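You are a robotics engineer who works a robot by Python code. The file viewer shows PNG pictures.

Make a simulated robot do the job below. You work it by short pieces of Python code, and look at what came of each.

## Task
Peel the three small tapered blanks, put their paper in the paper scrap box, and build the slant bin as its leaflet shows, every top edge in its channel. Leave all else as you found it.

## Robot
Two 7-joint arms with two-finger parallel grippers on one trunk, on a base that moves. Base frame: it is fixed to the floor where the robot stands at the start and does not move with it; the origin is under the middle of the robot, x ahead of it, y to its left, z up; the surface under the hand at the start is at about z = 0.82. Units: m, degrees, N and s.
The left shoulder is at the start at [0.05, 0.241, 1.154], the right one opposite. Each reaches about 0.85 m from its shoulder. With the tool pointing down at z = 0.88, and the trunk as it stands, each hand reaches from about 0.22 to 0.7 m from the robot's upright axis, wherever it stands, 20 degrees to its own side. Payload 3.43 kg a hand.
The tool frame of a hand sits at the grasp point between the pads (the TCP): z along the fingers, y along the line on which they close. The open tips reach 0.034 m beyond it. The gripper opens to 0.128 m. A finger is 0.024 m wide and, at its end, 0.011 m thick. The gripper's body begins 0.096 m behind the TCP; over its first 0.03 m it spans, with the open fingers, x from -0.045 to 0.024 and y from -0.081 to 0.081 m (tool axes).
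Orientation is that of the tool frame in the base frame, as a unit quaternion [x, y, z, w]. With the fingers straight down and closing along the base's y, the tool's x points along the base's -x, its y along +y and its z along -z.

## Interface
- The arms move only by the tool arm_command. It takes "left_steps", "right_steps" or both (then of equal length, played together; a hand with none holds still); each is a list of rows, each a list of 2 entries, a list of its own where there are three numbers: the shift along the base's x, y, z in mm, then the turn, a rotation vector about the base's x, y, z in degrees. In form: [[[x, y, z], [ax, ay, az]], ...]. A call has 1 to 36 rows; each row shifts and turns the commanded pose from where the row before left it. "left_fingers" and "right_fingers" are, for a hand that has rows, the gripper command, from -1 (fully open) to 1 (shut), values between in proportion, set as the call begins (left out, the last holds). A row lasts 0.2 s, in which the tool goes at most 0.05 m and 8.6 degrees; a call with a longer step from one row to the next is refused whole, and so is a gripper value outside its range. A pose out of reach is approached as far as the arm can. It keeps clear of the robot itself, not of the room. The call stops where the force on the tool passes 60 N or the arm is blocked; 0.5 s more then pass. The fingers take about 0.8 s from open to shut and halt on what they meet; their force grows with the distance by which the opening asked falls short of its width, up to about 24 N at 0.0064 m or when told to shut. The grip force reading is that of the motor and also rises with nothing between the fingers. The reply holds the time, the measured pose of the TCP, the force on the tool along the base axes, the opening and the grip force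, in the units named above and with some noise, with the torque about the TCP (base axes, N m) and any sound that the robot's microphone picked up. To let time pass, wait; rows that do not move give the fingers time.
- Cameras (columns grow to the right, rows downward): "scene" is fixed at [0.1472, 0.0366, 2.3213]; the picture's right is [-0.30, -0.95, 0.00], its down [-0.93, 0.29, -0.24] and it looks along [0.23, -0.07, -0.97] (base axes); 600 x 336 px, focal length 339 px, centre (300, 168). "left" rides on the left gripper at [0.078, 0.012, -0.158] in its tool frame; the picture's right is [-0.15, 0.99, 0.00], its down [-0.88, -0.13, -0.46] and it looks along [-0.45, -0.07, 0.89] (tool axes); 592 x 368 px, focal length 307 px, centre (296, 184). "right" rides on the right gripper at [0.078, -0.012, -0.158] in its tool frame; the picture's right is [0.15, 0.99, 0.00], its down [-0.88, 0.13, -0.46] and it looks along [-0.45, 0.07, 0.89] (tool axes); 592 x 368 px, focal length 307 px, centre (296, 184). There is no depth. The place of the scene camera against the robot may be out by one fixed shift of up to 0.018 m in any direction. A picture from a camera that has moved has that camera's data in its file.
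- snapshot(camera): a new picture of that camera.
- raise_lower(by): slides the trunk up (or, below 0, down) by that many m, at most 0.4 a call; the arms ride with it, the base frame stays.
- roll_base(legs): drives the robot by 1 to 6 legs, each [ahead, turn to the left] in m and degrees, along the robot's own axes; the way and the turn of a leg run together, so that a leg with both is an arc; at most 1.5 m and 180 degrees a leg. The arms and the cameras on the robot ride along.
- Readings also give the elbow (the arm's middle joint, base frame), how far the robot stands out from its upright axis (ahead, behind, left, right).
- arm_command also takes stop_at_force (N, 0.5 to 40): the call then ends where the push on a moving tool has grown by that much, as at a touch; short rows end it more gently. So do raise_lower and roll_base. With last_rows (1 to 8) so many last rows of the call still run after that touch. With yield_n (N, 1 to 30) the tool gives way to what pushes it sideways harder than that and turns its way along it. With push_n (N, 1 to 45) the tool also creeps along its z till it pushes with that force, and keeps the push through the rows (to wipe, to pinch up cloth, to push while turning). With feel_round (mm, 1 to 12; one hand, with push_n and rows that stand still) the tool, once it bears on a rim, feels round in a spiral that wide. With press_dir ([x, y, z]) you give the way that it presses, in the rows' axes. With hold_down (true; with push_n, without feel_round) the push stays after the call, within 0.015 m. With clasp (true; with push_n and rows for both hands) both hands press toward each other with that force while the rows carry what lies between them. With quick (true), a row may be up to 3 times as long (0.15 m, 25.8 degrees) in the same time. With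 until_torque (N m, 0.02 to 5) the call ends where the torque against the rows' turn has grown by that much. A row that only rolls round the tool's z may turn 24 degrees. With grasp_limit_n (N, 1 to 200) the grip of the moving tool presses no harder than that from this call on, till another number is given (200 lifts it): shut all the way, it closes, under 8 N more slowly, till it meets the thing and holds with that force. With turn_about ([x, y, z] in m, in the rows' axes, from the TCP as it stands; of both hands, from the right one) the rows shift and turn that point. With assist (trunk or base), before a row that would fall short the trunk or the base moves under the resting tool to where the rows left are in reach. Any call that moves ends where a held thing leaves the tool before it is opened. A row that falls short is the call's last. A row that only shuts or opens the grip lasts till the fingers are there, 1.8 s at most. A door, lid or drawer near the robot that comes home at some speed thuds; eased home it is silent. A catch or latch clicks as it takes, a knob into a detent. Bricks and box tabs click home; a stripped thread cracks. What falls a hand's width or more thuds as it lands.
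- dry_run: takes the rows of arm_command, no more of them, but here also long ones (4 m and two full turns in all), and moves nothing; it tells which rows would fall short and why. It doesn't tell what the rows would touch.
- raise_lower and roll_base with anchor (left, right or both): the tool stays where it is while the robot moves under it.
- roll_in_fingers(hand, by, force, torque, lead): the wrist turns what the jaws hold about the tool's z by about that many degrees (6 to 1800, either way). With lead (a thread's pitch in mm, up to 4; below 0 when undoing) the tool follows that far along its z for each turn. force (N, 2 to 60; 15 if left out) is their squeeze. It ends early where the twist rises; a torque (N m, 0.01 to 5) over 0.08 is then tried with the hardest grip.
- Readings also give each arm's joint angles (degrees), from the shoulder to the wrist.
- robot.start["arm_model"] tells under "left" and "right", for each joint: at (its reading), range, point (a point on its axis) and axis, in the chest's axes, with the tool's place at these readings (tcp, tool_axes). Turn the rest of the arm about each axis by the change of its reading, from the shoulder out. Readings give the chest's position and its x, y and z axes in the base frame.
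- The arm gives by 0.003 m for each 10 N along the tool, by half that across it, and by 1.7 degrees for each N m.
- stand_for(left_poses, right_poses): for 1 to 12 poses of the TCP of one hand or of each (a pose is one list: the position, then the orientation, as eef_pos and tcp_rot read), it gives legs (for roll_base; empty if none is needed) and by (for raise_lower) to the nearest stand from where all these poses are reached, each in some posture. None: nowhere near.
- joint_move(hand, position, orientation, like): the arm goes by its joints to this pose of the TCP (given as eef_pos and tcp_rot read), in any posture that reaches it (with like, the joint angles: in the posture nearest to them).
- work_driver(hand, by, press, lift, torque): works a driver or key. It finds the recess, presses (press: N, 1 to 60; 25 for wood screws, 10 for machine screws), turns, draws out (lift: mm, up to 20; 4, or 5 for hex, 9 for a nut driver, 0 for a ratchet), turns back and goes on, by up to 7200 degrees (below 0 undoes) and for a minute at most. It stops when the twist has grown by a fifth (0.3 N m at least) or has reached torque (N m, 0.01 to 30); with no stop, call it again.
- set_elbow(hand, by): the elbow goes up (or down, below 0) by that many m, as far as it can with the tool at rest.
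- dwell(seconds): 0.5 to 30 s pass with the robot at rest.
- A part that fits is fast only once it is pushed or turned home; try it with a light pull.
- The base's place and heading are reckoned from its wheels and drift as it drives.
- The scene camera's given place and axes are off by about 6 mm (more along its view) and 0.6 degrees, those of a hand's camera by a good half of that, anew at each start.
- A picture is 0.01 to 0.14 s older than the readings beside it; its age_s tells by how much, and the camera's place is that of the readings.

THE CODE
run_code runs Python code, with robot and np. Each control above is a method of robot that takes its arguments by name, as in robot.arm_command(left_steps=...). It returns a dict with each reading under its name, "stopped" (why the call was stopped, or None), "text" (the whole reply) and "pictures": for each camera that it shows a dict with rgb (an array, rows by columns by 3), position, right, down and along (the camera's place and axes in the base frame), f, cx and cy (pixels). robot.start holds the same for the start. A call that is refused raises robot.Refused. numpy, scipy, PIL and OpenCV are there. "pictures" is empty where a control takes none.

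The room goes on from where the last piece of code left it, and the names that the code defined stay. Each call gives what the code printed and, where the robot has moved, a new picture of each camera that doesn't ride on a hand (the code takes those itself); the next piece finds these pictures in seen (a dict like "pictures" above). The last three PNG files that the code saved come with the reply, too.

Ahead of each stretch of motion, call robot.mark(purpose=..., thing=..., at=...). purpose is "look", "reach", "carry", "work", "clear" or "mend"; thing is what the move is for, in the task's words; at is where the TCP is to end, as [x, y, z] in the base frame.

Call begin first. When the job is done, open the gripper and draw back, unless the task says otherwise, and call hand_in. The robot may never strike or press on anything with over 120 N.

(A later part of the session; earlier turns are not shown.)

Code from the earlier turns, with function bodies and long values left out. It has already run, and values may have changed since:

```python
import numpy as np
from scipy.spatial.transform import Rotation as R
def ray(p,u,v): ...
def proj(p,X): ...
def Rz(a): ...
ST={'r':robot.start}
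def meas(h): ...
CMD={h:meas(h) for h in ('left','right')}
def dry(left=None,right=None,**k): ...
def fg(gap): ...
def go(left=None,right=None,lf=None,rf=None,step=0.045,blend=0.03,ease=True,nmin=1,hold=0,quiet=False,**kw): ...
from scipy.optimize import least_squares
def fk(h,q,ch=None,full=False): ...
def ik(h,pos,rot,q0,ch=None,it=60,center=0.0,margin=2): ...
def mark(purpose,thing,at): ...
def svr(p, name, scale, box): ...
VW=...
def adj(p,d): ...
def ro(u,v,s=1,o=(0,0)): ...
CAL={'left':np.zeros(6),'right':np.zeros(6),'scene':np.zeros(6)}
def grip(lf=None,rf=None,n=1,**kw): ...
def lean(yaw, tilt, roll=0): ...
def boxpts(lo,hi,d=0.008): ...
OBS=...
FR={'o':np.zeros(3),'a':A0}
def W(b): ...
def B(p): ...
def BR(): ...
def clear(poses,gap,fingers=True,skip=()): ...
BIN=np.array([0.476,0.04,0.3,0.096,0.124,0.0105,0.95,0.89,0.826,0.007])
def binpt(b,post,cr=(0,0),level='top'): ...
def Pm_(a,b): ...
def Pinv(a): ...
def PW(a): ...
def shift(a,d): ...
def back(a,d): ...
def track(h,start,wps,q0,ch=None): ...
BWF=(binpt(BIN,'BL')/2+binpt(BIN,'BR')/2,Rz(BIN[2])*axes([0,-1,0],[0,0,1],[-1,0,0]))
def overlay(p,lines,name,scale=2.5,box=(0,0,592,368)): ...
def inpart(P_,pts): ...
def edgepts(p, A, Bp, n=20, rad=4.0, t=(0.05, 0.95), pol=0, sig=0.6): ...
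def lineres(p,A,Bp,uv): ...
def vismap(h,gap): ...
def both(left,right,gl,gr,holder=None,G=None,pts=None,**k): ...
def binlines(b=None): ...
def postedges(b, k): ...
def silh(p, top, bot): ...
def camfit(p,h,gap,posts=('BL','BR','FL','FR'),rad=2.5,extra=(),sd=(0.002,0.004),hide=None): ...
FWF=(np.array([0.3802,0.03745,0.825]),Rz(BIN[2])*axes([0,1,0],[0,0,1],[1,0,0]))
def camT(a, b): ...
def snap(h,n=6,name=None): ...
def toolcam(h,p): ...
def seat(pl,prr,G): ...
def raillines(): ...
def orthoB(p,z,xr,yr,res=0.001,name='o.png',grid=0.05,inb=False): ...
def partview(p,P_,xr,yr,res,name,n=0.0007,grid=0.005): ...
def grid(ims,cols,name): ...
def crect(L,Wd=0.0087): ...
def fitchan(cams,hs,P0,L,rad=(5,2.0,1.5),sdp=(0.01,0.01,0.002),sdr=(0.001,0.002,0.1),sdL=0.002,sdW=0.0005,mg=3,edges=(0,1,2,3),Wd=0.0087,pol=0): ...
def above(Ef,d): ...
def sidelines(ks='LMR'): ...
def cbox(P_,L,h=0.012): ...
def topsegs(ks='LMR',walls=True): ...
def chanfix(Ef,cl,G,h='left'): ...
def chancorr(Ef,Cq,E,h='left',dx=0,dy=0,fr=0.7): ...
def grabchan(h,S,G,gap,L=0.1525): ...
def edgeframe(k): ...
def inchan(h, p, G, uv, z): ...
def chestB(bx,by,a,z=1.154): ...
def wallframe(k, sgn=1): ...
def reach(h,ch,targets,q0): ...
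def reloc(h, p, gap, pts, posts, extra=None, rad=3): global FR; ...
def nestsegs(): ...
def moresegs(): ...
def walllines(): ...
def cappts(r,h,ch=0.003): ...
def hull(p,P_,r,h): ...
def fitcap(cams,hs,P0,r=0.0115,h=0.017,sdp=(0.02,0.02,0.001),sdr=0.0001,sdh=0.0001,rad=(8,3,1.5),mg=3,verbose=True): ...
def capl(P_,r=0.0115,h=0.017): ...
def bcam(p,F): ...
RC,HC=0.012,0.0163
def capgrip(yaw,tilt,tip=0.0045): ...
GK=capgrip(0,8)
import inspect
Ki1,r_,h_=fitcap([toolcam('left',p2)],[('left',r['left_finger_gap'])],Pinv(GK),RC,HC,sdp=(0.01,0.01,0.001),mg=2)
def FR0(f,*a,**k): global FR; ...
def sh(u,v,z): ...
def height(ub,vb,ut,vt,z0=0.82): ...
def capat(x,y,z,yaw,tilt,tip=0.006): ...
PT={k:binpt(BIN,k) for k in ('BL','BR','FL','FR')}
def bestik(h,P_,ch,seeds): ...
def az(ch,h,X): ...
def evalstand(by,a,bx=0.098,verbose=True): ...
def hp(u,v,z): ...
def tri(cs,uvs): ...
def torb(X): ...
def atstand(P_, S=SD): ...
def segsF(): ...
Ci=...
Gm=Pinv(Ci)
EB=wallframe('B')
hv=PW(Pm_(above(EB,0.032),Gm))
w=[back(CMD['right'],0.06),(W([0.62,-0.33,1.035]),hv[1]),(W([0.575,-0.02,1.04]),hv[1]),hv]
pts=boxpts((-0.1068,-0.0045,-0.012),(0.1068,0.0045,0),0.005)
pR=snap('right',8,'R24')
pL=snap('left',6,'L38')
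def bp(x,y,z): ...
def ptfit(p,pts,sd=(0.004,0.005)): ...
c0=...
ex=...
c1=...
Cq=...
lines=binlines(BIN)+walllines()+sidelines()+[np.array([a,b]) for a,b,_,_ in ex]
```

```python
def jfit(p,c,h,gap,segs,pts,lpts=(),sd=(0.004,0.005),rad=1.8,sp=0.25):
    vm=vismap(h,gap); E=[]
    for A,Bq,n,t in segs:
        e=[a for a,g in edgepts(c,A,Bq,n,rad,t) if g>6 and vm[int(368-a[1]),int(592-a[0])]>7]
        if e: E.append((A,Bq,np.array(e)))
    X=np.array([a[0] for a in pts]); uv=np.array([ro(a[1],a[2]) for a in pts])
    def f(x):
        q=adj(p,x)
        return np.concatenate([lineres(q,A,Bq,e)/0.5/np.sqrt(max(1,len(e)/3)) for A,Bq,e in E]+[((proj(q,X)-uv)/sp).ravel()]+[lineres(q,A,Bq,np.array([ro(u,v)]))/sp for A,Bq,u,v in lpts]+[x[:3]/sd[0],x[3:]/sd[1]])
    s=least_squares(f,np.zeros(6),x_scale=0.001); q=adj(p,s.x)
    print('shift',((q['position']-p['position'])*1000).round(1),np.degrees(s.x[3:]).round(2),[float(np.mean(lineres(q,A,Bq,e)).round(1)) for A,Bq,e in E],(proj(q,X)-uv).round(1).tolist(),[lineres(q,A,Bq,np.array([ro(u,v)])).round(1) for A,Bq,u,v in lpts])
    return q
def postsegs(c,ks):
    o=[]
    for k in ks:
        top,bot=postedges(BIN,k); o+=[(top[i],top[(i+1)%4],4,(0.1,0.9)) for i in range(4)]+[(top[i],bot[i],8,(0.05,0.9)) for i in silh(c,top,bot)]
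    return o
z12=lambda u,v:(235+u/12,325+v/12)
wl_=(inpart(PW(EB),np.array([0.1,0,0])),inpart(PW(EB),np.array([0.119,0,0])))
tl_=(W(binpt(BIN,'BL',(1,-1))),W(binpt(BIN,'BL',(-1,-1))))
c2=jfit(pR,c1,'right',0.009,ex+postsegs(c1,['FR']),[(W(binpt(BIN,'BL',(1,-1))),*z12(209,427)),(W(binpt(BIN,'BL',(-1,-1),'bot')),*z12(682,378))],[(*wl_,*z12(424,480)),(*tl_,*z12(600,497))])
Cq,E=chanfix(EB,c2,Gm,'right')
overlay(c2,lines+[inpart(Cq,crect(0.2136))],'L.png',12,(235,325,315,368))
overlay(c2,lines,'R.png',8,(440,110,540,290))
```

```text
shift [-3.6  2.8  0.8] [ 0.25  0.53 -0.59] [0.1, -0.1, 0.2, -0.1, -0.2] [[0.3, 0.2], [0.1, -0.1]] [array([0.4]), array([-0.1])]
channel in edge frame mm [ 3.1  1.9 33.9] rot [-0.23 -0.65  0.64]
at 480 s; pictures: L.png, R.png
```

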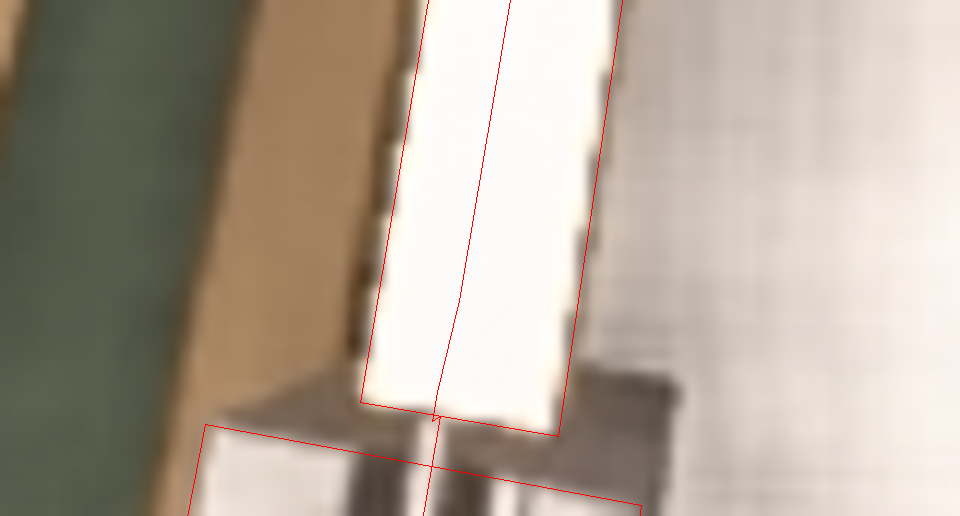

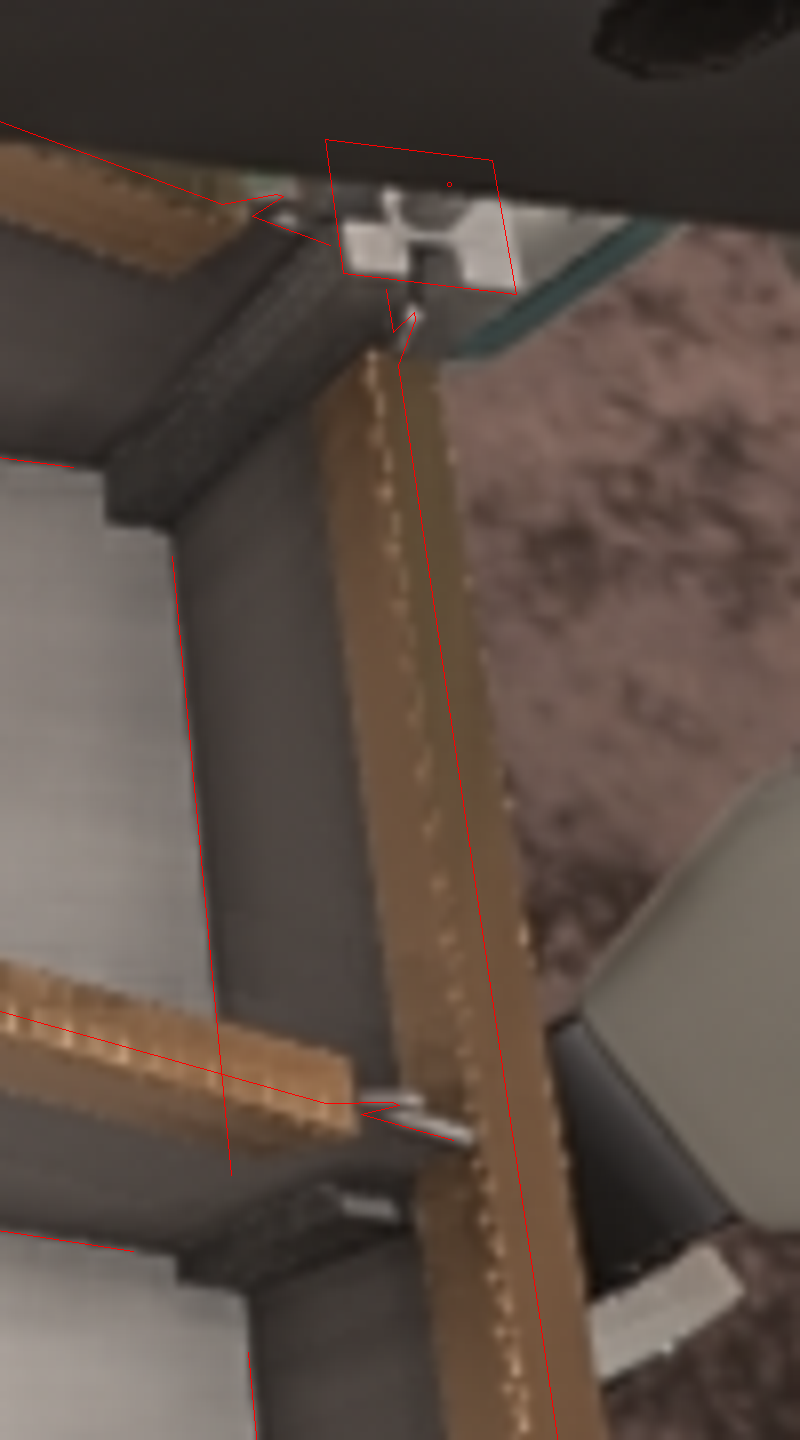

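```python
want=Pm_(PW(EB),(np.array([0,0,0.022]),R.from_rotvec(E[1].as_rotvec()*[0.4,0.3,0.0])))
tgt=Pm_(Pm_(want,Pinv(Cq)),CMD['right'])
print((tgt[0]-CMD['right'][0])*1000, (CMD['right'][0]-meas('right')[0])*1000)
mark('work','long channel',PW(Pm_(EB,Gm))[0])
T21=camT(pR,c2)
r=go(right=[tgt],nmin=3)
pR3=snap('right',8,'R25')
def moved(p,T):
    q=dict(p); q['position']=T[0]+T[1].apply(p['position'])
    for k in ('right','down','along'): q[k]=T[1].apply(p[k])
    return q
c3=moved(pR3,T21); Cq3,E3=chanfix(EB,c3,Gm,'right')
overlay(c3,lines+[inpart(Cq3,crect(0.2136))],'L.png',12,(235,325,315,368)); svr(pR3,'R.png',12,(235,325,315,368))
```

```text
[  2.4578  -2.68   -12.1071] [-1.0334  1.2806 -0.8152]
t 480.6 stopped: None
right [0.5635, 0.1291, 0.992] [0.673, 0.74, -0.002, -0.002] F [-0.8, -0.7, -0.2] T [-0.01, 0.05, -0.01] gap 0.0087 gf 23.5 q [98.7, -10.1, -93.2, 31.6, -81.3, 94.8, -14.7]
right joints allow a turn about the tool's z of: [190.0, -150.0]
channel in edge frame mm [ 1.4  0.8 19.1] rot [ 0.07 -0.36  0.17]
at 481 s; pictures: scene, L.png, R.png
```

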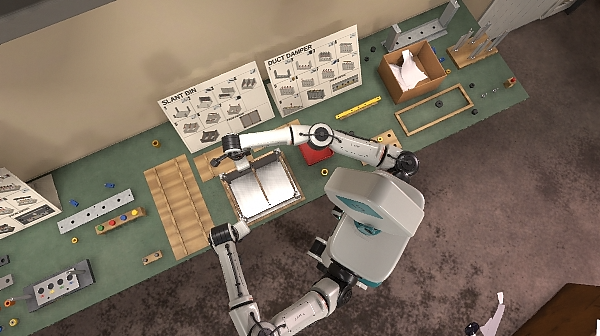

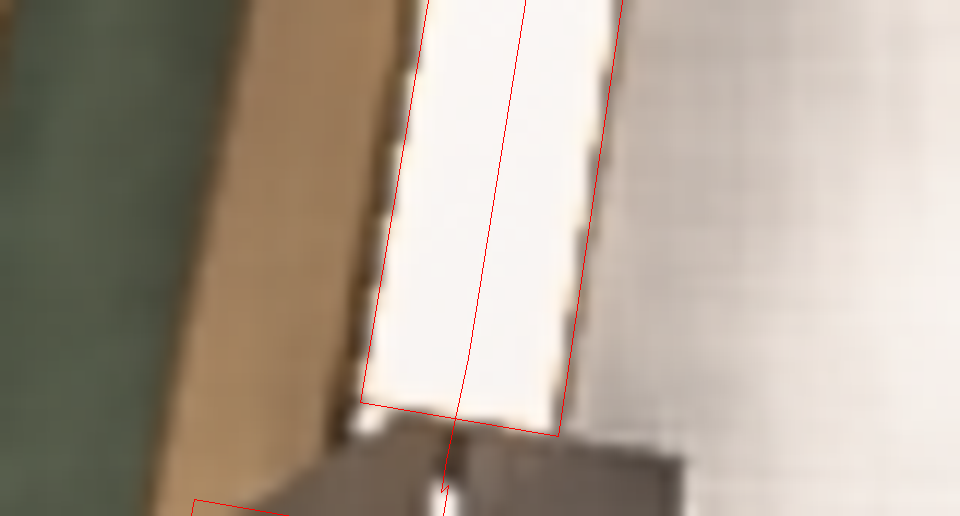

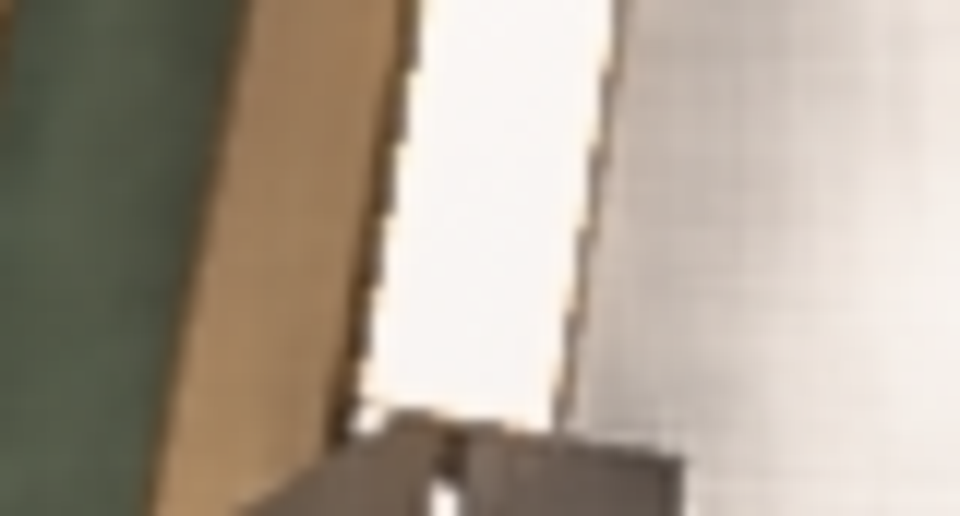

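```python
print('cmd-meas',(CMD['right'][0]-meas('right')[0])*1000)
Eo=PW(EB)
d=Eo[1].apply([-0.0011,-0.0010,0])
a1=shift(CMD['right'],d+[0,0,-0.002]); a2=shift(CMD['right'],d+[0,0,-0.0255])
r=go(right=[a1,a2],step=0.003,blend=0.001,ease=False,stop_at_force=12)
pR4=snap('right',8,'R26'); c4=moved(pR4,T21); Cq4,E4=chanfix(EB,c4,Gm,'right')
overlay(c4,[inpart(Cq4,crect(0.2136))],'R.png',2.5); svr(pR4,'L.png',12,(235,325,315,368))
```

```text
cmd-meas [ 1.2244 -0.2993  0.3777]
t 483.2 stopped: stopped in row 9 (right hand): the force on the tool changed by as much as was asked; the commanded pose now lies on the row's line, as far along as the tool got
right [0.5651, 0.1274, 0.9746] [0.673, 0.739, -0.001, -0.003] F [-2.8, 0.1, 2.3] T [0.06, 0.07, -0.02] gap 0.0087 gf 24.2 q [96.9, -9.2, -93.7, 33.3, -81.8, 93.0, -14.0]
right joints allow a turn about the tool's z of: [180.0, -150.0]
heard: snap
stopped in row 9 (right hand): the force on the tool changed by as much as was asked; the commanded pose now lies on the row's line, as far along as the tool got
channel in edge frame mm [ 0.1 -0.6  1.1] rot [ 0.04 -0.39  0.11]
at 483 s; pictures: scene, R.png, L.png
```

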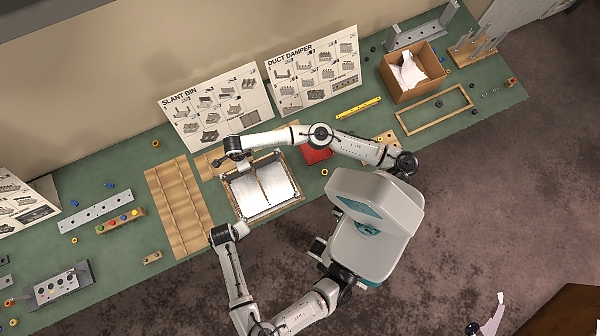

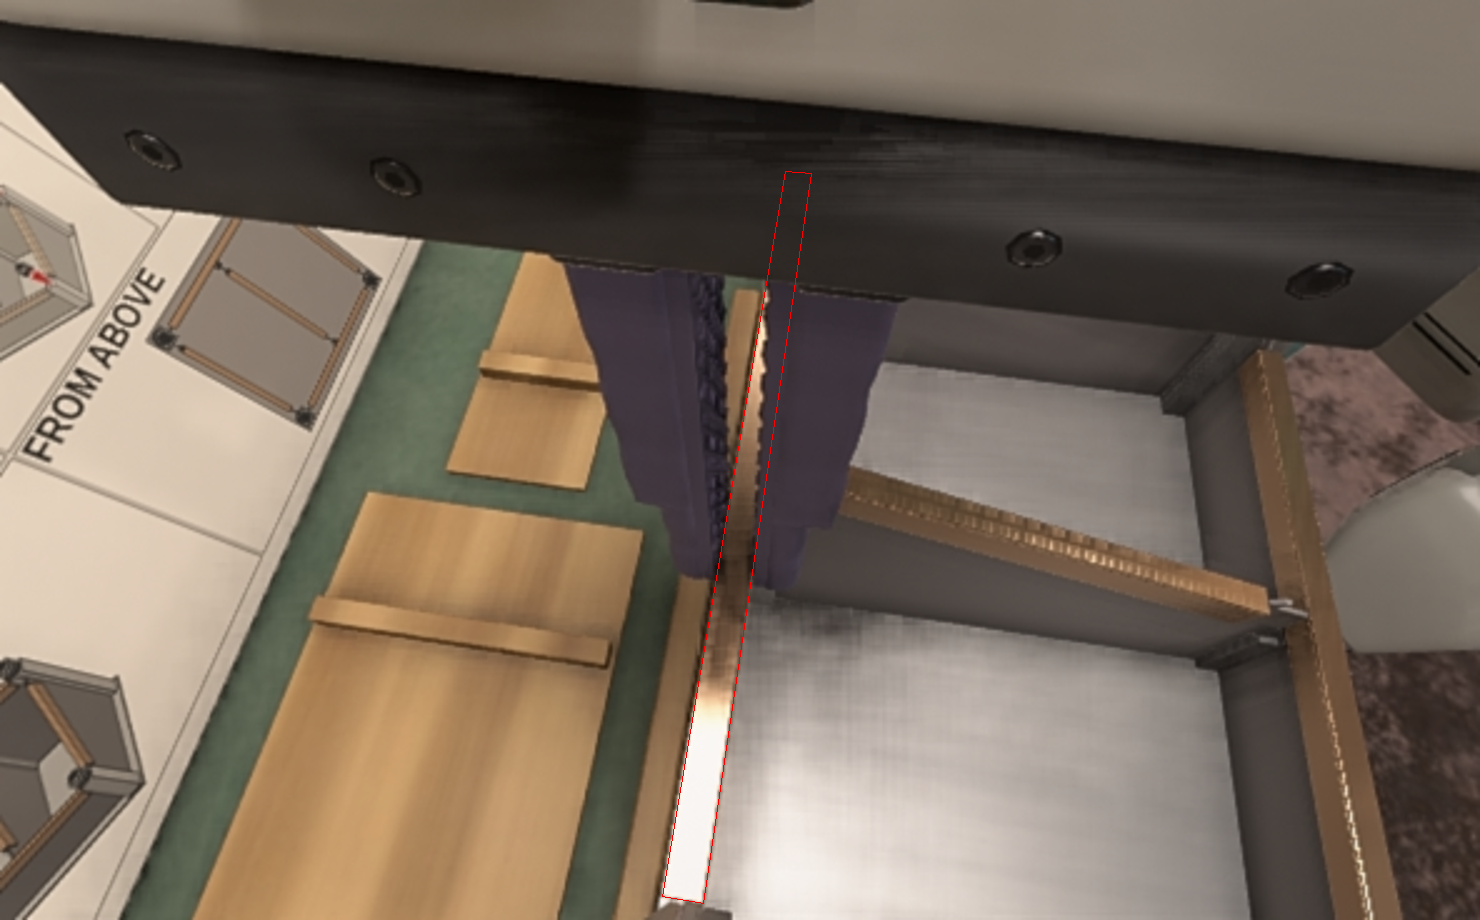

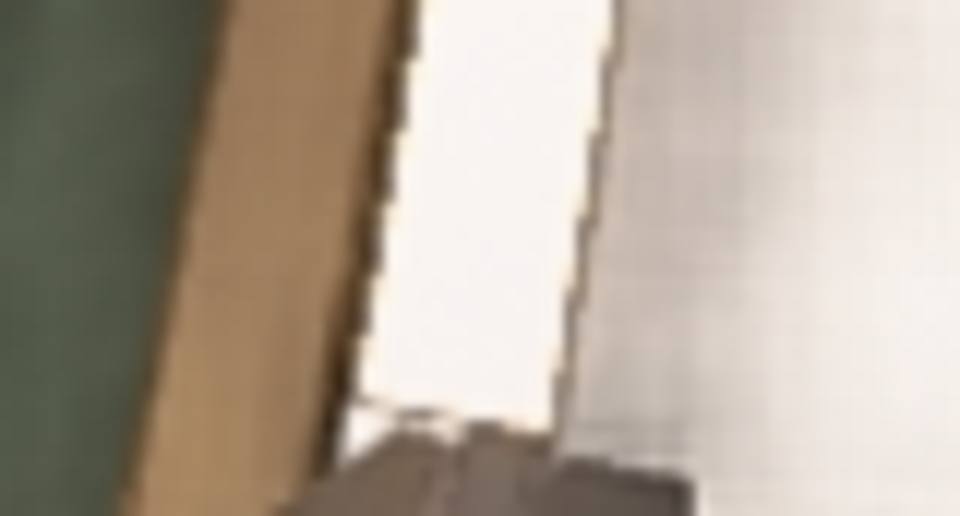

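```python
FRl=dict(FR)
K4=np.array([0.8694,-0.7534,0.82])
print('leaflet edge',[ (lambda o,d:(o+d*(-0.612-o[1])/d[1]).round(3))(B(pR22['position']),BR().inv().apply(ray(pR22,*ro(u,v,2.5)))) for pR22 in [adj(VW['R22'][1],CAL['right'])] for u,v in ((613,565),(300,388),(2,223))])
print('scene top corner',[(B(sh(118,172,z))-B(sh(232,345,0.828))+K4*[1,1,0]).round(3)+[0,0,0.828] for z in (1.0,1.02,1.04,1.06)])
OBS['box']=((0.565,-0.95,0.82),(0.762,-0.712,0.955)); OBS['dpost']=((0.823,-0.85,0.82),(0.878,-0.822,0.975)); OBS['wall']=((0.95,-1.3,0.82),(1.0,2,2))
for i in range(8): OBS['lf%d'%i]=((0.729+i*0.024,-0.612,0.82),(0.95,0.275,0.825+(i+1)*0.032))
# width of the gripper's body with the fingers nearly shut
q=toolcam('right',pR4)
for u,v in ((118,203),(1375,350)):
    d=ray(q,*ro(u,v,2.5)); print((q['position']+d*(-0.096-q['position'][2])/d[2]).round(3))
for yaw,tilt in ((-45,18),(-50,18),(-40,18),(-45,22),(-50,22),(-55,15)):
    P_=PW(capat(*K4,yaw,tilt,0.007)); print(yaw,tilt,clear([P_,back(P_,0.03),back(P_,0.08),back(P_,0.15)],0.042))
```

```text
leaflet edge [array([ 0.729, -0.612,  0.823]), array([ 0.816, -0.612,  0.989]), array([ 0.858, -0.612,  1.065])]
scene top corner [array([ 0.924, -0.659,  1.   ]), array([ 0.912, -0.649,  1.02 ]), array([ 0.9 , -0.64,  1.04]), array([ 0.888, -0.63 ,  1.06 ])]
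[ 0.021  0.066 -0.096]
[ 0.021 -0.066 -0.096]
-45 18 {'bench': 0.003, 'wall': 0.021, 'lf3': 0.021, 'lf4': 0.029, 'lf5': 0.022, 'lf6': 0.022, 'lf7': 0.039, 'box': 0.003, 'dpost': 0.013}
-50 18 {'bench': 0.003, 'wall': 0.017, 'lf3': 0.013, 'lf4': 0.022, 'lf5': 0.02, 'lf6': 0.016, 'lf7': 0.031, 'box': 0.003, 'dpost': 0.02}
-40 18 {'bench': 0.003, 'wall': 0.027, 'lf3': 0.033, 'lf4': 0.029, 'lf5': 0.023, 'lf6': 0.03, 'box': 0.005, 'dpost': 0.006}
-45 22 {'bench': 0.003, 'wall': 0.028, 'lf2': 0.033, 'lf3': 0.018, 'lf4': 0.019, 'lf5': 0.011, 'lf6': 0.022, 'lf7': 0.039, 'box': 0.0, 'dpost': 0.023}
-50 22 {'bench': 0.003, 'wall': 0.023, 'lf2': 0.033, 'lf3': 0.006, 'lf4': 0.016, 'lf5': 0.01, 'lf6': 0.013, 'lf7': 0.031, 'box': 0.0, 'dpost': 0.03}
-55 15 {'bench': 0.004, 'wall': 0.009, 'lf3': 0.02, 'lf4': 0.01, 'lf5': 0.026, 'lf6': 0.025, 'lf7': 0.025, 'box': 0.007, 'dpost': 0.02}
at 483 s; pictures: none, as the robot has not moved
```

```python
def handpts(gap,fingers=True):
    wy=max(0.067,gap/2+0.018)
    P_=[boxpts((-0.045,-wy,-0.126),(0.024,wy,-0.096)),boxpts((-0.05,-0.06,-0.175),(0.045,0.06,-0.126)),boxpts((0.05,-0.035,-0.2),(0.105,0.035,-0.145)),boxpts((-0.045,-0.045,-0.28),(0.045,0.045,-0.175),0.015)]
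    if fingers:
        for s in (1,-1):
            for lo,hi in (((-0.012,gap/2,0.0),(0.012,gap/2+0.011,0.034)),((-0.013,gap/2,-0.096),(0.013,gap/2+0.018,0.0))):
                P_.append(boxpts(lo,hi,0.005)*[1,s,1])
    return np.vstack(P_)
for i in range(8): OBS.pop('lf%d'%i); OBS.pop('lg%d'%i)
for i in range(14): OBS['lf%d'%i]=((0.729+i*0.0102,-0.612,0.82),(0.95,0.275,0.823+(i+1)*0.0192))
def cl2_(poses,gap):
    c=clear(poses,gap); o={k:v for k,v in c.items() if not k.startswith('lf')}; l=[v for k,v in c.items() if k.startswith('lf')]
    if l: o['leaf']=min(l)
    return o
for tilt in (10,14,18):
  for yaw in (-35,-42,-48,-55):
    P_=PW(capat(*K4,yaw,tilt,0.007)); print(yaw,tilt,cl2_([P_,shift(P_,[0,0,0.03]),shift(P_,[0,0,0.08])],0.042))
```

```text
-35 10 {'bench': 0.005, 'wall': 0.024, 'box': 0.026, 'dpost': 0.001}
-42 10 {'bench': 0.005, 'wall': 0.02, 'box': 0.026, 'dpost': 0.004, 'leaf': 0.028}
-48 10 {'bench': 0.005, 'wall': 0.016, 'box': 0.026, 'dpost': 0.008, 'leaf': 0.018}
-55 10 {'bench': 0.005, 'wall': 0.013, 'box': 0.026, 'dpost': 0.012, 'leaf': 0.008}
-35 14 {'bench': 0.004, 'wall': 0.032, 'box': 0.017, 'dpost': 0.007, 'leaf': 0.038}
-42 14 {'bench': 0.004, 'wall': 0.027, 'box': 0.017, 'dpost': 0.011, 'leaf': 0.024}
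-48 14 {'bench': 0.004, 'wall': 0.023, 'box': 0.018, 'dpost': 0.015, 'leaf': 0.01}
-55 14 {'bench': 0.004, 'wall': 0.019, 'box': 0.02, 'dpost': 0.02, 'leaf': 0.0}
-35 18 {'bench': 0.003, 'box': 0.01, 'dpost': 0.012, 'leaf': 0.031}
-42 18 {'bench': 0.003, 'wall': 0.034, 'box': 0.01, 'dpost': 0.017, 'leaf': 0.019}
-48 18 {'bench': 0.003, 'wall': 0.029, 'box': 0.01, 'dpost': 0.022, 'leaf': 0.008}
-55 18 {'bench': 0.003, 'wall': 0.024, 'box': 0.012, 'dpost': 0.029, 'leaf': 0.0}
at 483 s; pictures: none, as the robot has not moved
```

```python
G4=capgrip(-41,16,0.007); g4=PW((K4+G4[0],G4[1]))
pre4=shift(back(g4,0.05),[0,0,0.10])
GK1=Pinv(Ki1); print(GK1[0],GK[0])
hovBL=PW(Pm_((PT['BL']+[0,0,0.04],Rz(18)),GK1))
up=shift(CMD['right'],[0,0,0.05])
wr=[up,(W([0.60,-0.25,1.07]),BR()*lean(-75,3)),(W([0.72,-0.60,1.06]),BR()*lean(-48,13)),pre4]
wl=[(W([0.42,0.20,1.075]),BR()*lean(13,4)),shift(hovBL,[0,0,0.015]),hovBL]
print(B(pre4[0]),B(hovBL[0]))
both(wl,wr,0.024,0.042); dry(left=wl,right=wr)
qa=track('right',CMD['right'],wr+[back(g4,0.05),g4],ST['r']['right_joint angles']); track('left',CMD['left'],wl,ST['r']['left_joint angles'])
dry(right=wr+[back(g4,0.05),g4])
```

```text
[-0.0036 -0.0001  0.0384] [-0.0047  0.      0.0382]
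[ 0.8519 -0.7382  1.0077] [0.5671 0.1599 1.0329]
22 hands [0.157, 0.152, 0.158, 0.163, 0.181, 0.209, 0.243, 0.282, 0.322, 0.357, 0.39, 0.422, 0.456, 0.49, 0.525, 0.559, 0.594, 0.623, 0.653, 0.683, 0.709, 0.724]
left {'postBL': 0.036} right {'backwall': 0.018, 'sideM': 0.011, 'lf7': 0.039, 'lf8': 0.031, 'lf9': 0.031, 'lf10': 0.033, 'lf13': 0.035}
22 left hand would fall short: row 12, 13, 14, 15, 16, 17, 18, 19, 20, 21 (row 12: joint 1, 2 at its end (1 is at the shoulder); short by 0.013 m and 0.0 degrees; the last pose is in reach with the trunk moved by -0.1 m; with assist the robot looks for a place from which the rows are in reach)
right err 0.0019 margin 2 [121.  85. -98.  97. -96. 113. -86.] end [  78.   60.  -87.    8.  -89.   68. -159.] elbow [ 0.54 -0.58  1.12]
left err 0.0983 margin 2 [-57. 145.  67.  81. 115. -88.  21.] end [-64. 145.  70.  85. 106. -69.  32.] elbow [0.12 0.23 1.27]
26 every row is in reach
at 483 s; pictures: scene
```

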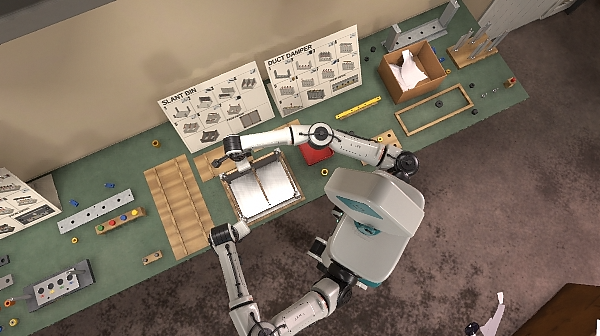

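```python
q0=np.array(ST['r']['left_joint angles'])
for dz in (0.0,0.04):
  tg=shift(hovBL,[0,0,dz])
  for seed in ([95,0,-90,40,85,-85,0],[110,10,-110,40,85,-85,0],[80,5,-70,40,85,-85,0]):
    q1,e,pts=ik('left',*tg,seed,None,80,center=0.0)
    path=[fk('left',q0+(q1-q0)*t,None,True) for t in np.linspace(0,1,21)]
    P_=[(a[0],R.from_matrix(a[1])) for a in path]
    print(dz,q1.round(0),'e',round(e,4),'zmin',min(p[0][2] for p in P_).round(3),'tilt max',max(np.degrees(np.arccos(-p[1].apply([0,0,1])[2])) for p in P_).round(0),cl2_(P_,0.024))
    print(np.array([B(p[0]) for p in P_[::4]]).round(2).tolist(), np.array([B(a[2][3]) for a in path[::5]]).round(2).tolist())
```

```text
0.0 [100.  10. -86.  46.  90. -93.  22.] e 0.0 zmin 0.899 tilt max 40.0 {'postBL': 0.004, 'bench': 0.038, 'backwall': 0.012, 'sideL': 0.0}
[[0.3, 0.19, 1.07], [0.2, 0.35, 1.09], [0.19, 0.39, 0.98], [0.32, 0.33, 0.9], [0.47, 0.23, 0.92], [0.57, 0.16, 1.03]] [[0.0, 0.2, 1.35], [-0.14, 0.22, 1.24], [-0.1, 0.25, 1.08], [0.09, 0.24, 1.07], [0.24, 0.15, 1.21]]
0.0 [104.  10. -98.  46. 101. -89.  21.] e 0.0 zmin 0.898 tilt max 43.0 {'postBL': 0.002, 'bench': 0.037, 'backwall': 0.01, 'sideL': 0.0}
[[0.3, 0.19, 1.07], [0.2, 0.35, 1.08], [0.2, 0.38, 0.98], [0.33, 0.31, 0.9], [0.48, 0.2, 0.92], [0.57, 0.16, 1.03]] [[0.0, 0.2, 1.35], [-0.15, 0.22, 1.23], [-0.09, 0.25, 1.09], [0.1, 0.25, 1.08], [0.24, 0.15, 1.23]]
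0.0 [ 95.   9. -74.  46.  79. -98.  21.] e 0.0 zmin 0.9 tilt max 36.0 {'postBL': 0.005, 'bench': 0.038, 'backwall': 0.014, 'sideL': 0.0}
[[0.3, 0.19, 1.07], [0.2, 0.36, 1.09], [0.18, 0.41, 0.99], [0.3, 0.35, 0.91], [0.46, 0.25, 0.92], [0.57, 0.16, 1.03]] [[0.0, 0.2, 1.35], [-0.14, 0.22, 1.23], [-0.1, 0.24, 1.08], [0.09, 0.24, 1.06], [0.25, 0.15, 1.19]]
0.04 [104.   7. -85.  40.  91. -97.  19.] e 0.0 zmin 0.915 tilt max 42.0 {'postBL': 0.013, 'backwall': 0.025, 'sideL': 0.003}
[[0.3, 0.19, 1.07], [0.2, 0.36, 1.09], [0.19, 0.4, 0.99], [0.32, 0.34, 0.92], [0.48, 0.23, 0.95], [0.57, 0.16, 1.07]] [[0.0, 0.2, 1.35], [-0.15, 0.22, 1.23], [-0.09, 0.25, 1.08], [0.1, 0.24, 1.08], [0.25, 0.14, 1.23]]
0.04 [108.   7. -97.  40. 102. -93.  18.] e 0.0 zmin 0.913 tilt max 45.0 {'postBL': 0.01, 'backwall': 0.02, 'sideL': 0.0}
[[0.3, 0.19, 1.07], [0.2, 0.35, 1.09], [0.2, 0.39, 0.98], [0.34, 0.31, 0.91], [0.48, 0.21, 0.95], [0.57, 0.16, 1.07]] [[0.0, 0.2, 1.35], [-0.15, 0.22, 1.23], [-0.09, 0.25, 1.08], [0.11, 0.24, 1.09], [0.24, 0.13, 1.25]]
0.04 [ 100.    7.  -73.   40.   80. -101.   19.] e 0.0 zmin 0.916 tilt max 39.0 {'postBL': 0.016, 'backwall': 0.032, 'sideL': 0.02}
[[0.3, 0.19, 1.07], [0.2, 0.36, 1.1], [0.18, 0.41, 1.0], [0.31, 0.36, 0.92], [0.47, 0.25, 0.95], [0.57, 0.16, 1.07]] [[0.0, 0.2, 1.35], [-0.15, 0.22, 1.23], [-0.09, 0.25, 1.08], [0.1, 0.24, 1.07], [0.25, 0.14, 1.21]]
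at 483 s; pictures: none, as the robot has not moved
```

```python
hovFL=PW(Pm_((PT['FL']+[0,0,0.04],Rz(25)),GK1))
dry(left=[shift(hovFL,[0,0,0.02]),hovFL,shift(hovFL,[0,0,-0.045])])
track('left',CMD['left'],[shift(hovFL,[0,0,0.02]),hovFL,shift(hovFL,[0,0,-0.045])],ST['r']['left_joint angles'])
for tilt in (18,22,26):
    P_=PW(capat(*PT['BL'],62,tilt,0.0075)); w=[up,shift(P_,[0,0,0.04]),P_]
    dry(right=w); track('right',CMD['right'],w,ST['r']['right_joint angles'])
for yaw,tilt in ((-80,22),(-90,22),(-70,22),(-60,22)):
    P_=PW(capat(0.375,-1.025,0.82,yaw,tilt,0.0075)); w=[up,(W([0.60,-0.45,1.05]),BR()*lean(-80,5)),(W([0.52,-0.85,1.05]),P_[1]),back(P_,0.05),P_]
    dry(right=w); track('right',CMD['right'],w,ST['r']['right_joint angles'])
```

```text
5 every row is in reach
left err 0.0000 margin 5 [-55. 142.  45. 107. 105. -58.  49.] end [-55. 142.  45. 107. 105. -58.  49.] elbow [0.09 0.23 1.29]
23 right hand would fall short: row 5, 6, 7, 8, 9, 10, 11, 12, 13, 14, 15, 16, 17, 18, 19, 20, 21 (row 5: the arm would meet the robot's body; short by 0.002 m and 4.0 degrees; another posture of the arm reaches the last pose; with assist the robot looks for a place from which the rows are in reach)
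right err 0.0002 margin 2 [ 101.  -21.  -89.   20.  -88.   81. -166.] end [  97.  -18.  -90.   26.  -89.   77. -165.] elbow [ 0.44 -0.2   1.19]
23 every row is in reach
right err 0.0001 margin 6 [103. -17. -95.  24. -84.  95. -54.] end [  97.  -11.  -92.   41.  -91.   73. -157.] elbow [ 0.47 -0.22  1.19]
23 every row is in reach
right err 0.0001 margin 7 [103. -16. -96.  27. -83.  95. -46.] end [  98.   -6.  -94.   51.  -93.   68. -151.] elbow [ 0.49 -0.24  1.2 ]
30 right hand would fall short: row 14, 15, 16, 17, 18, 19, 20, 21, 22, 23, 24, 25, 26, 27, 28, 29 (row 14: joint 6 at its end (1 is at the shoulder); short by 0.007 m and 0.0 degrees; another posture of the arm reaches the last pose; with assist the robot looks for a place from which the rows are in reach)
right err 0.1764 margin 2 [ 124.   83. -101.  116.  -79.  113.  -34.] end [ 146.  145.  -70.   77. -162.   98. -165.] elbow [ 0.24 -0.69  0.96]
30 right hand would fall short: row 15, 16, 17, 18, 19, 20, 21, 22, 23, 24, 25, 26, 27, 28, 29 (row 15: joint 1, 3, 6 at its end (1 is at the shoulder); short by 0.045 m and 2.0 degrees; another posture of the arm reaches the last pose; with assist the robot looks for a place from which the rows are in reach)
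right err 0.1744 margin 2 [ 123.   83. -100.  116.  -79.  113.  -34.] end [ 144.  145.  -74.   77. -162.   98. -151.] elbow [ 0.24 -0.69  0.96]
30 right hand would fall short: row 14, 15, 16, 17, 18, 19, 20, 21, 22, 23, 24, 25, 26, 27, 28, 29 (row 14: joint 1, 3, 6 at its end (1 is at the shoulder); short by 0.006 m and 0.0 degrees; another posture of the arm reaches the last pose; with assist the robot looks for a place from which the rows are in reach)
right err 0.1796 margin 2 [ 125.   83. -102.  116.  -79.  113.  -35.] end [ 140.  145.  -72.   74. -153.   95. -170.] elbow [ 0.23 -0.7   0.97]
30 right hand would fall short: row 14, 15, 16, 17, 18, 19, 20, 21, 22, 23, 24, 25, 26, 27, 28, 29 (row 14: joint 1, 3, 6 at its end (1 is at the shoulder); short by 0.008 m and 0.0 degrees; another posture of the arm reaches the last pose; with assist the robot looks for a place from which the rows are in reach)
right err 0.1808 margin 2 [ 126.   84. -103.  116.  -79.  113.  -35.] end [ 120.  145.  -82.   67. -127.   84. -170.] elbow [ 0.19 -0.73  1.04]
at 483 s; pictures: scene
```

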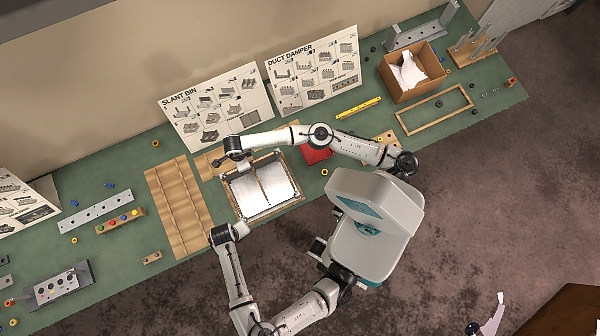

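```python
wl=[shift(hovFL,[0,0,0.03]),hovFL]
both(wl,wr,0.024,0.042)
mark('clear','long channel',up[0])
r=grip(rf=fg(0.042),n=1)
mark('carry','cap',hovFL[0])
r=go(left=wl,right=wr)
pL=snap('left',8,'L39'); pR=snap('right',8,'R27')
overlay(pL,binlines(BIN),'L.png',2.5)
def boxl(k):
    lo,hi=OBS[k]; return [W(np.array([[lo[0],lo[1],hi[2]],[hi[0],lo[1],hi[2]],[hi[0],hi[1],hi[2]],[lo[0],hi[1],hi[2]],[lo[0],lo[1],hi[2]]])),W(np.array([[hi[0],hi[1],hi[2]],[hi[0],hi[1],lo[2]],[lo[0],hi[1],lo[2]],[lo[0],hi[1],hi[2]]]))]
overlay(pR,capl(PW((K4,R.identity())),RC,HC)+boxl('box')+boxl('dpost')+[W([[0.95,-0.65,0.82],[0.95,-0.95,0.82]]),W([[0.729,-0.612,0.823],[0.80,-0.612,0.956]])],'R.png',2.5)
```

```text
22 hands [0.161, 0.162, 0.176, 0.185, 0.203, 0.228, 0.259, 0.294, 0.332, 0.371, 0.411, 0.45, 0.486, 0.523, 0.56, 0.599, 0.638, 0.674, 0.711, 0.749, 0.778, 0.794]
left {'postFL': 0.036, 'sideL': 0.0} right {'backwall': 0.018, 'sideM': 0.011, 'lf7': 0.039, 'lf8': 0.031, 'lf9': 0.031, 'lf10': 0.033, 'lf13': 0.035}
t 483.9 stopped: None
right [0.5667, 0.1285, 0.9715] [0.673, 0.739, -0.001, -0.002] F [-0.1, 0.6, -0.6] T [0.0, -0.04, 0.04] gap 0.0426 gf 0.0 q [96.8, -9.0, -93.8, 33.5, -81.9, 92.9, -14.0]
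right joints allow a turn about the tool's z of: [180.0, -150.0]
t 488.7 stopped: None
left [0.3591, 0.2107, 0.9729] [-0.269, 0.961, 0.018, 0.067] F [0.0, 0.0, 0.1] T [-0.01, -0.01, -0.01] gap 0.0234 gf 24.2 q [-48.9, 142.1, 45.5, 106.5, 111.6, -62.1, 45.4]
right [0.9307, -0.6305, 1.0076] [0.294, 0.945, -0.039, 0.136] F [0.3, 0.0, 1.0] T [-0.01, -0.01, 0.02] gap 0.0426 gf 0.1 q [103.8, 71.1, -90.6, 30.0, -106.8, 86.0, -149.0]
left joints allow a turn about the tool's z of: [220.0, -130.0]
right joints allow a turn about the tool's z of: [320.0, -20.0]
at 489 s; pictures: scene, L.png, R.png
```

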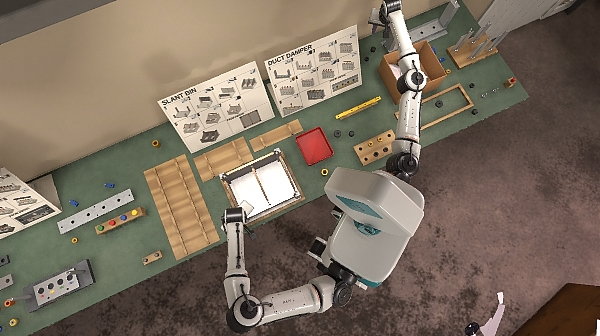

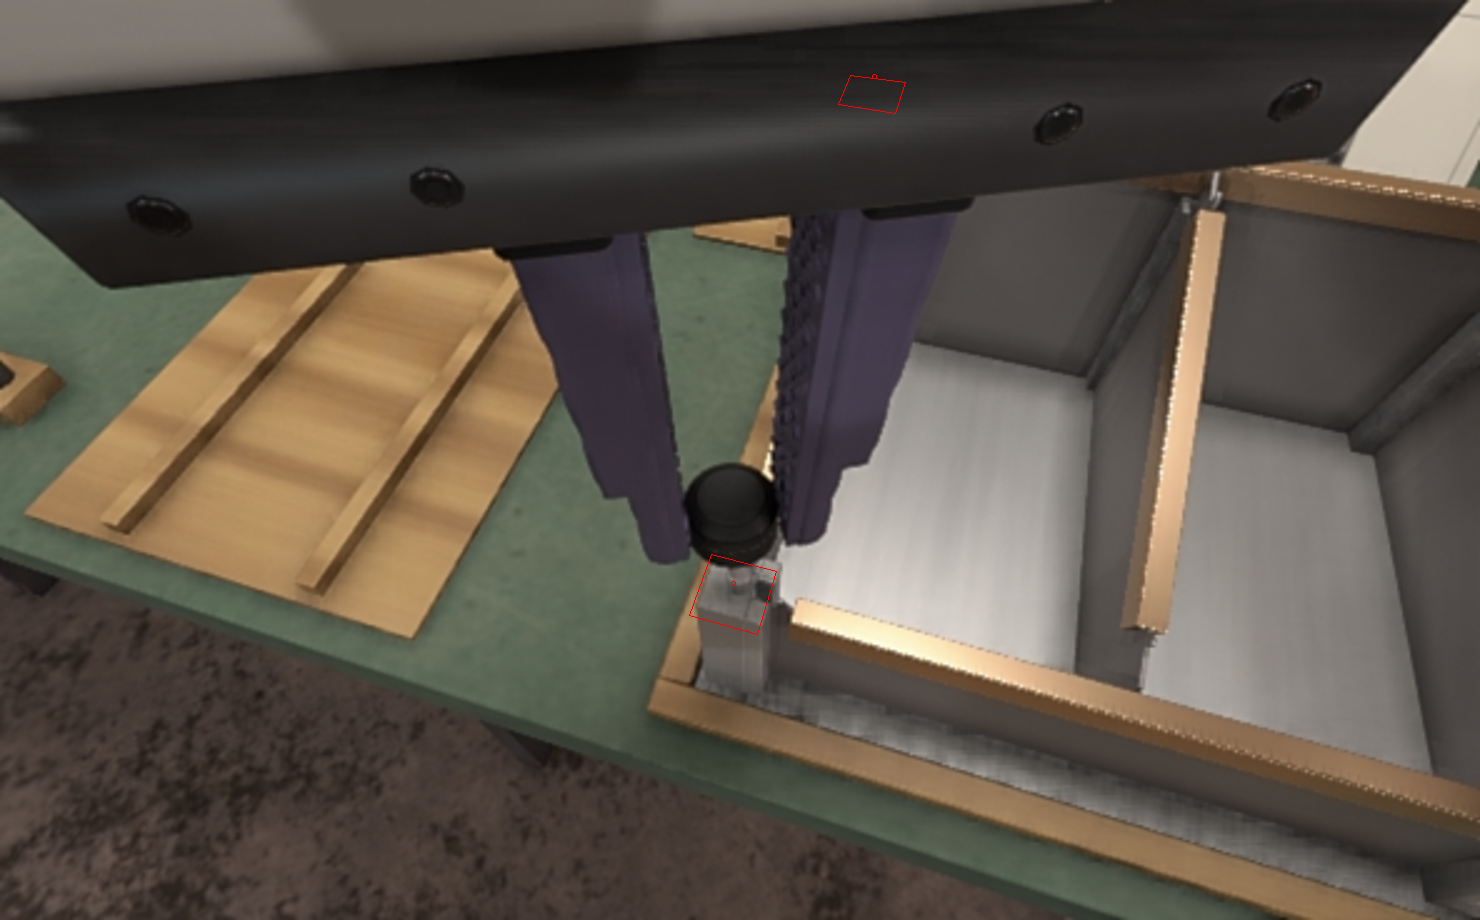

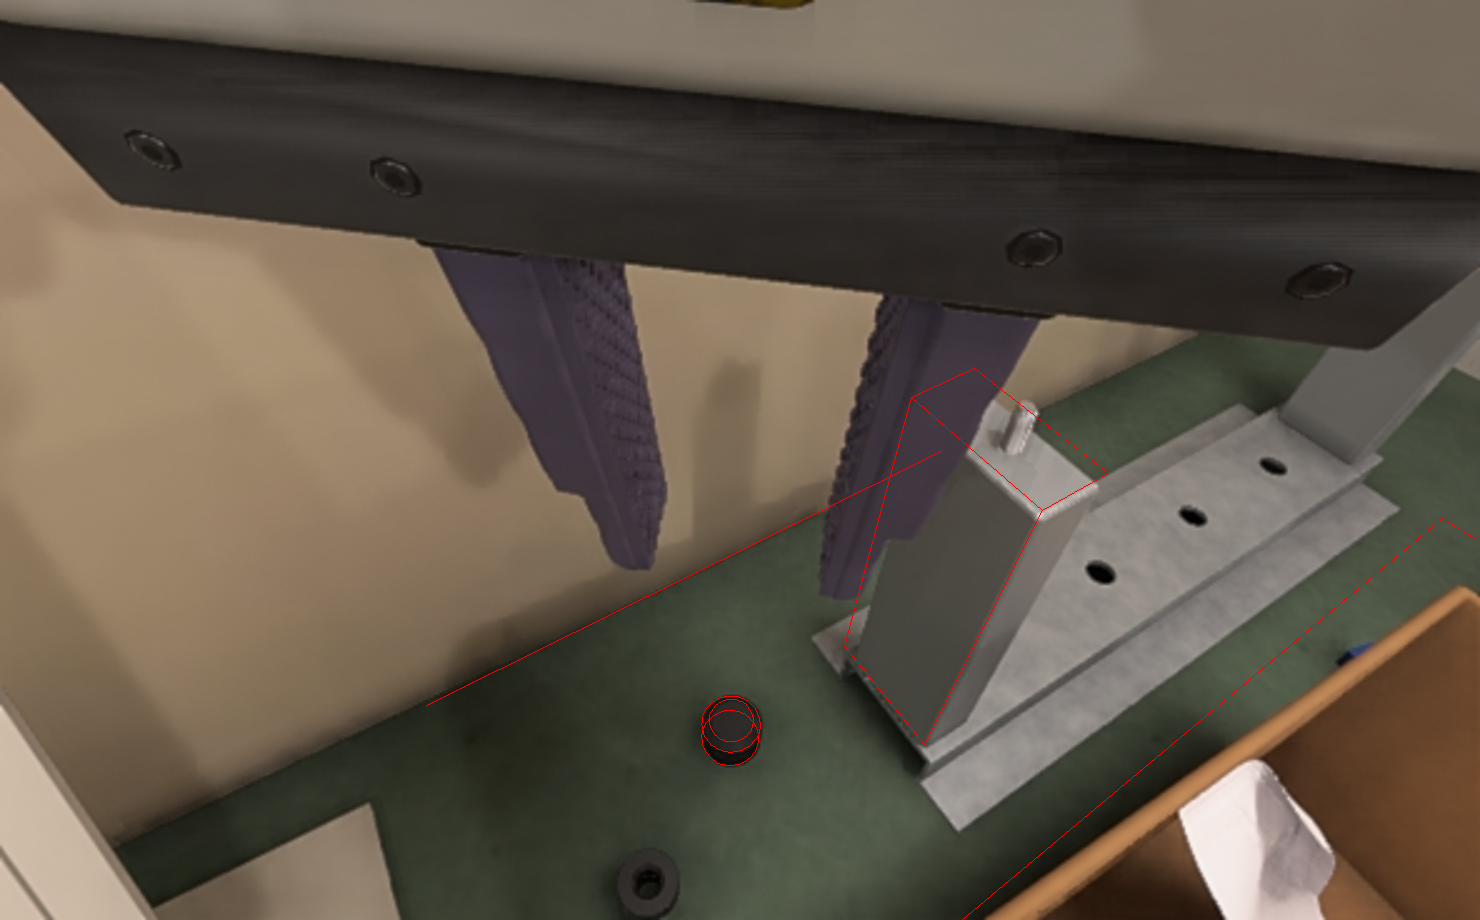

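```python
svr(pL,'L.png',14,(262,178,332,282))
exL=[(bp(0.0941,0.012,0.825),bp(0.0941,0.11,0.825),10,(0.05,0.95)),(bp(0.0941,-0.11,0.825),bp(0.0941,-0.012,0.825),10,(0.05,0.6)),
     (bp(-0.06,0.0007,0.825),bp(0.08,0.0007,0.825),12,(0.05,0.95)),(bp(-0.06,-0.124,0.825),bp(0.08,-0.124,0.825),12,(0.05,0.95))]
c1=camfit(pL,'left',0.0235,posts=(),rad=5,extra=exL,sd=(0.003,0.004))
overlay(c1,binlines(BIN)+walllines()+sidelines()+[np.array([a,b]) for a,b,_,_ in exL],'R.png',2.5)
```

```text
cam shift mm [-2.3  0.2  0.7] rot [ 0.17  0.41 -0.67] n 41 mad px 0.01
at 489 s; pictures: L.png, R.png
```

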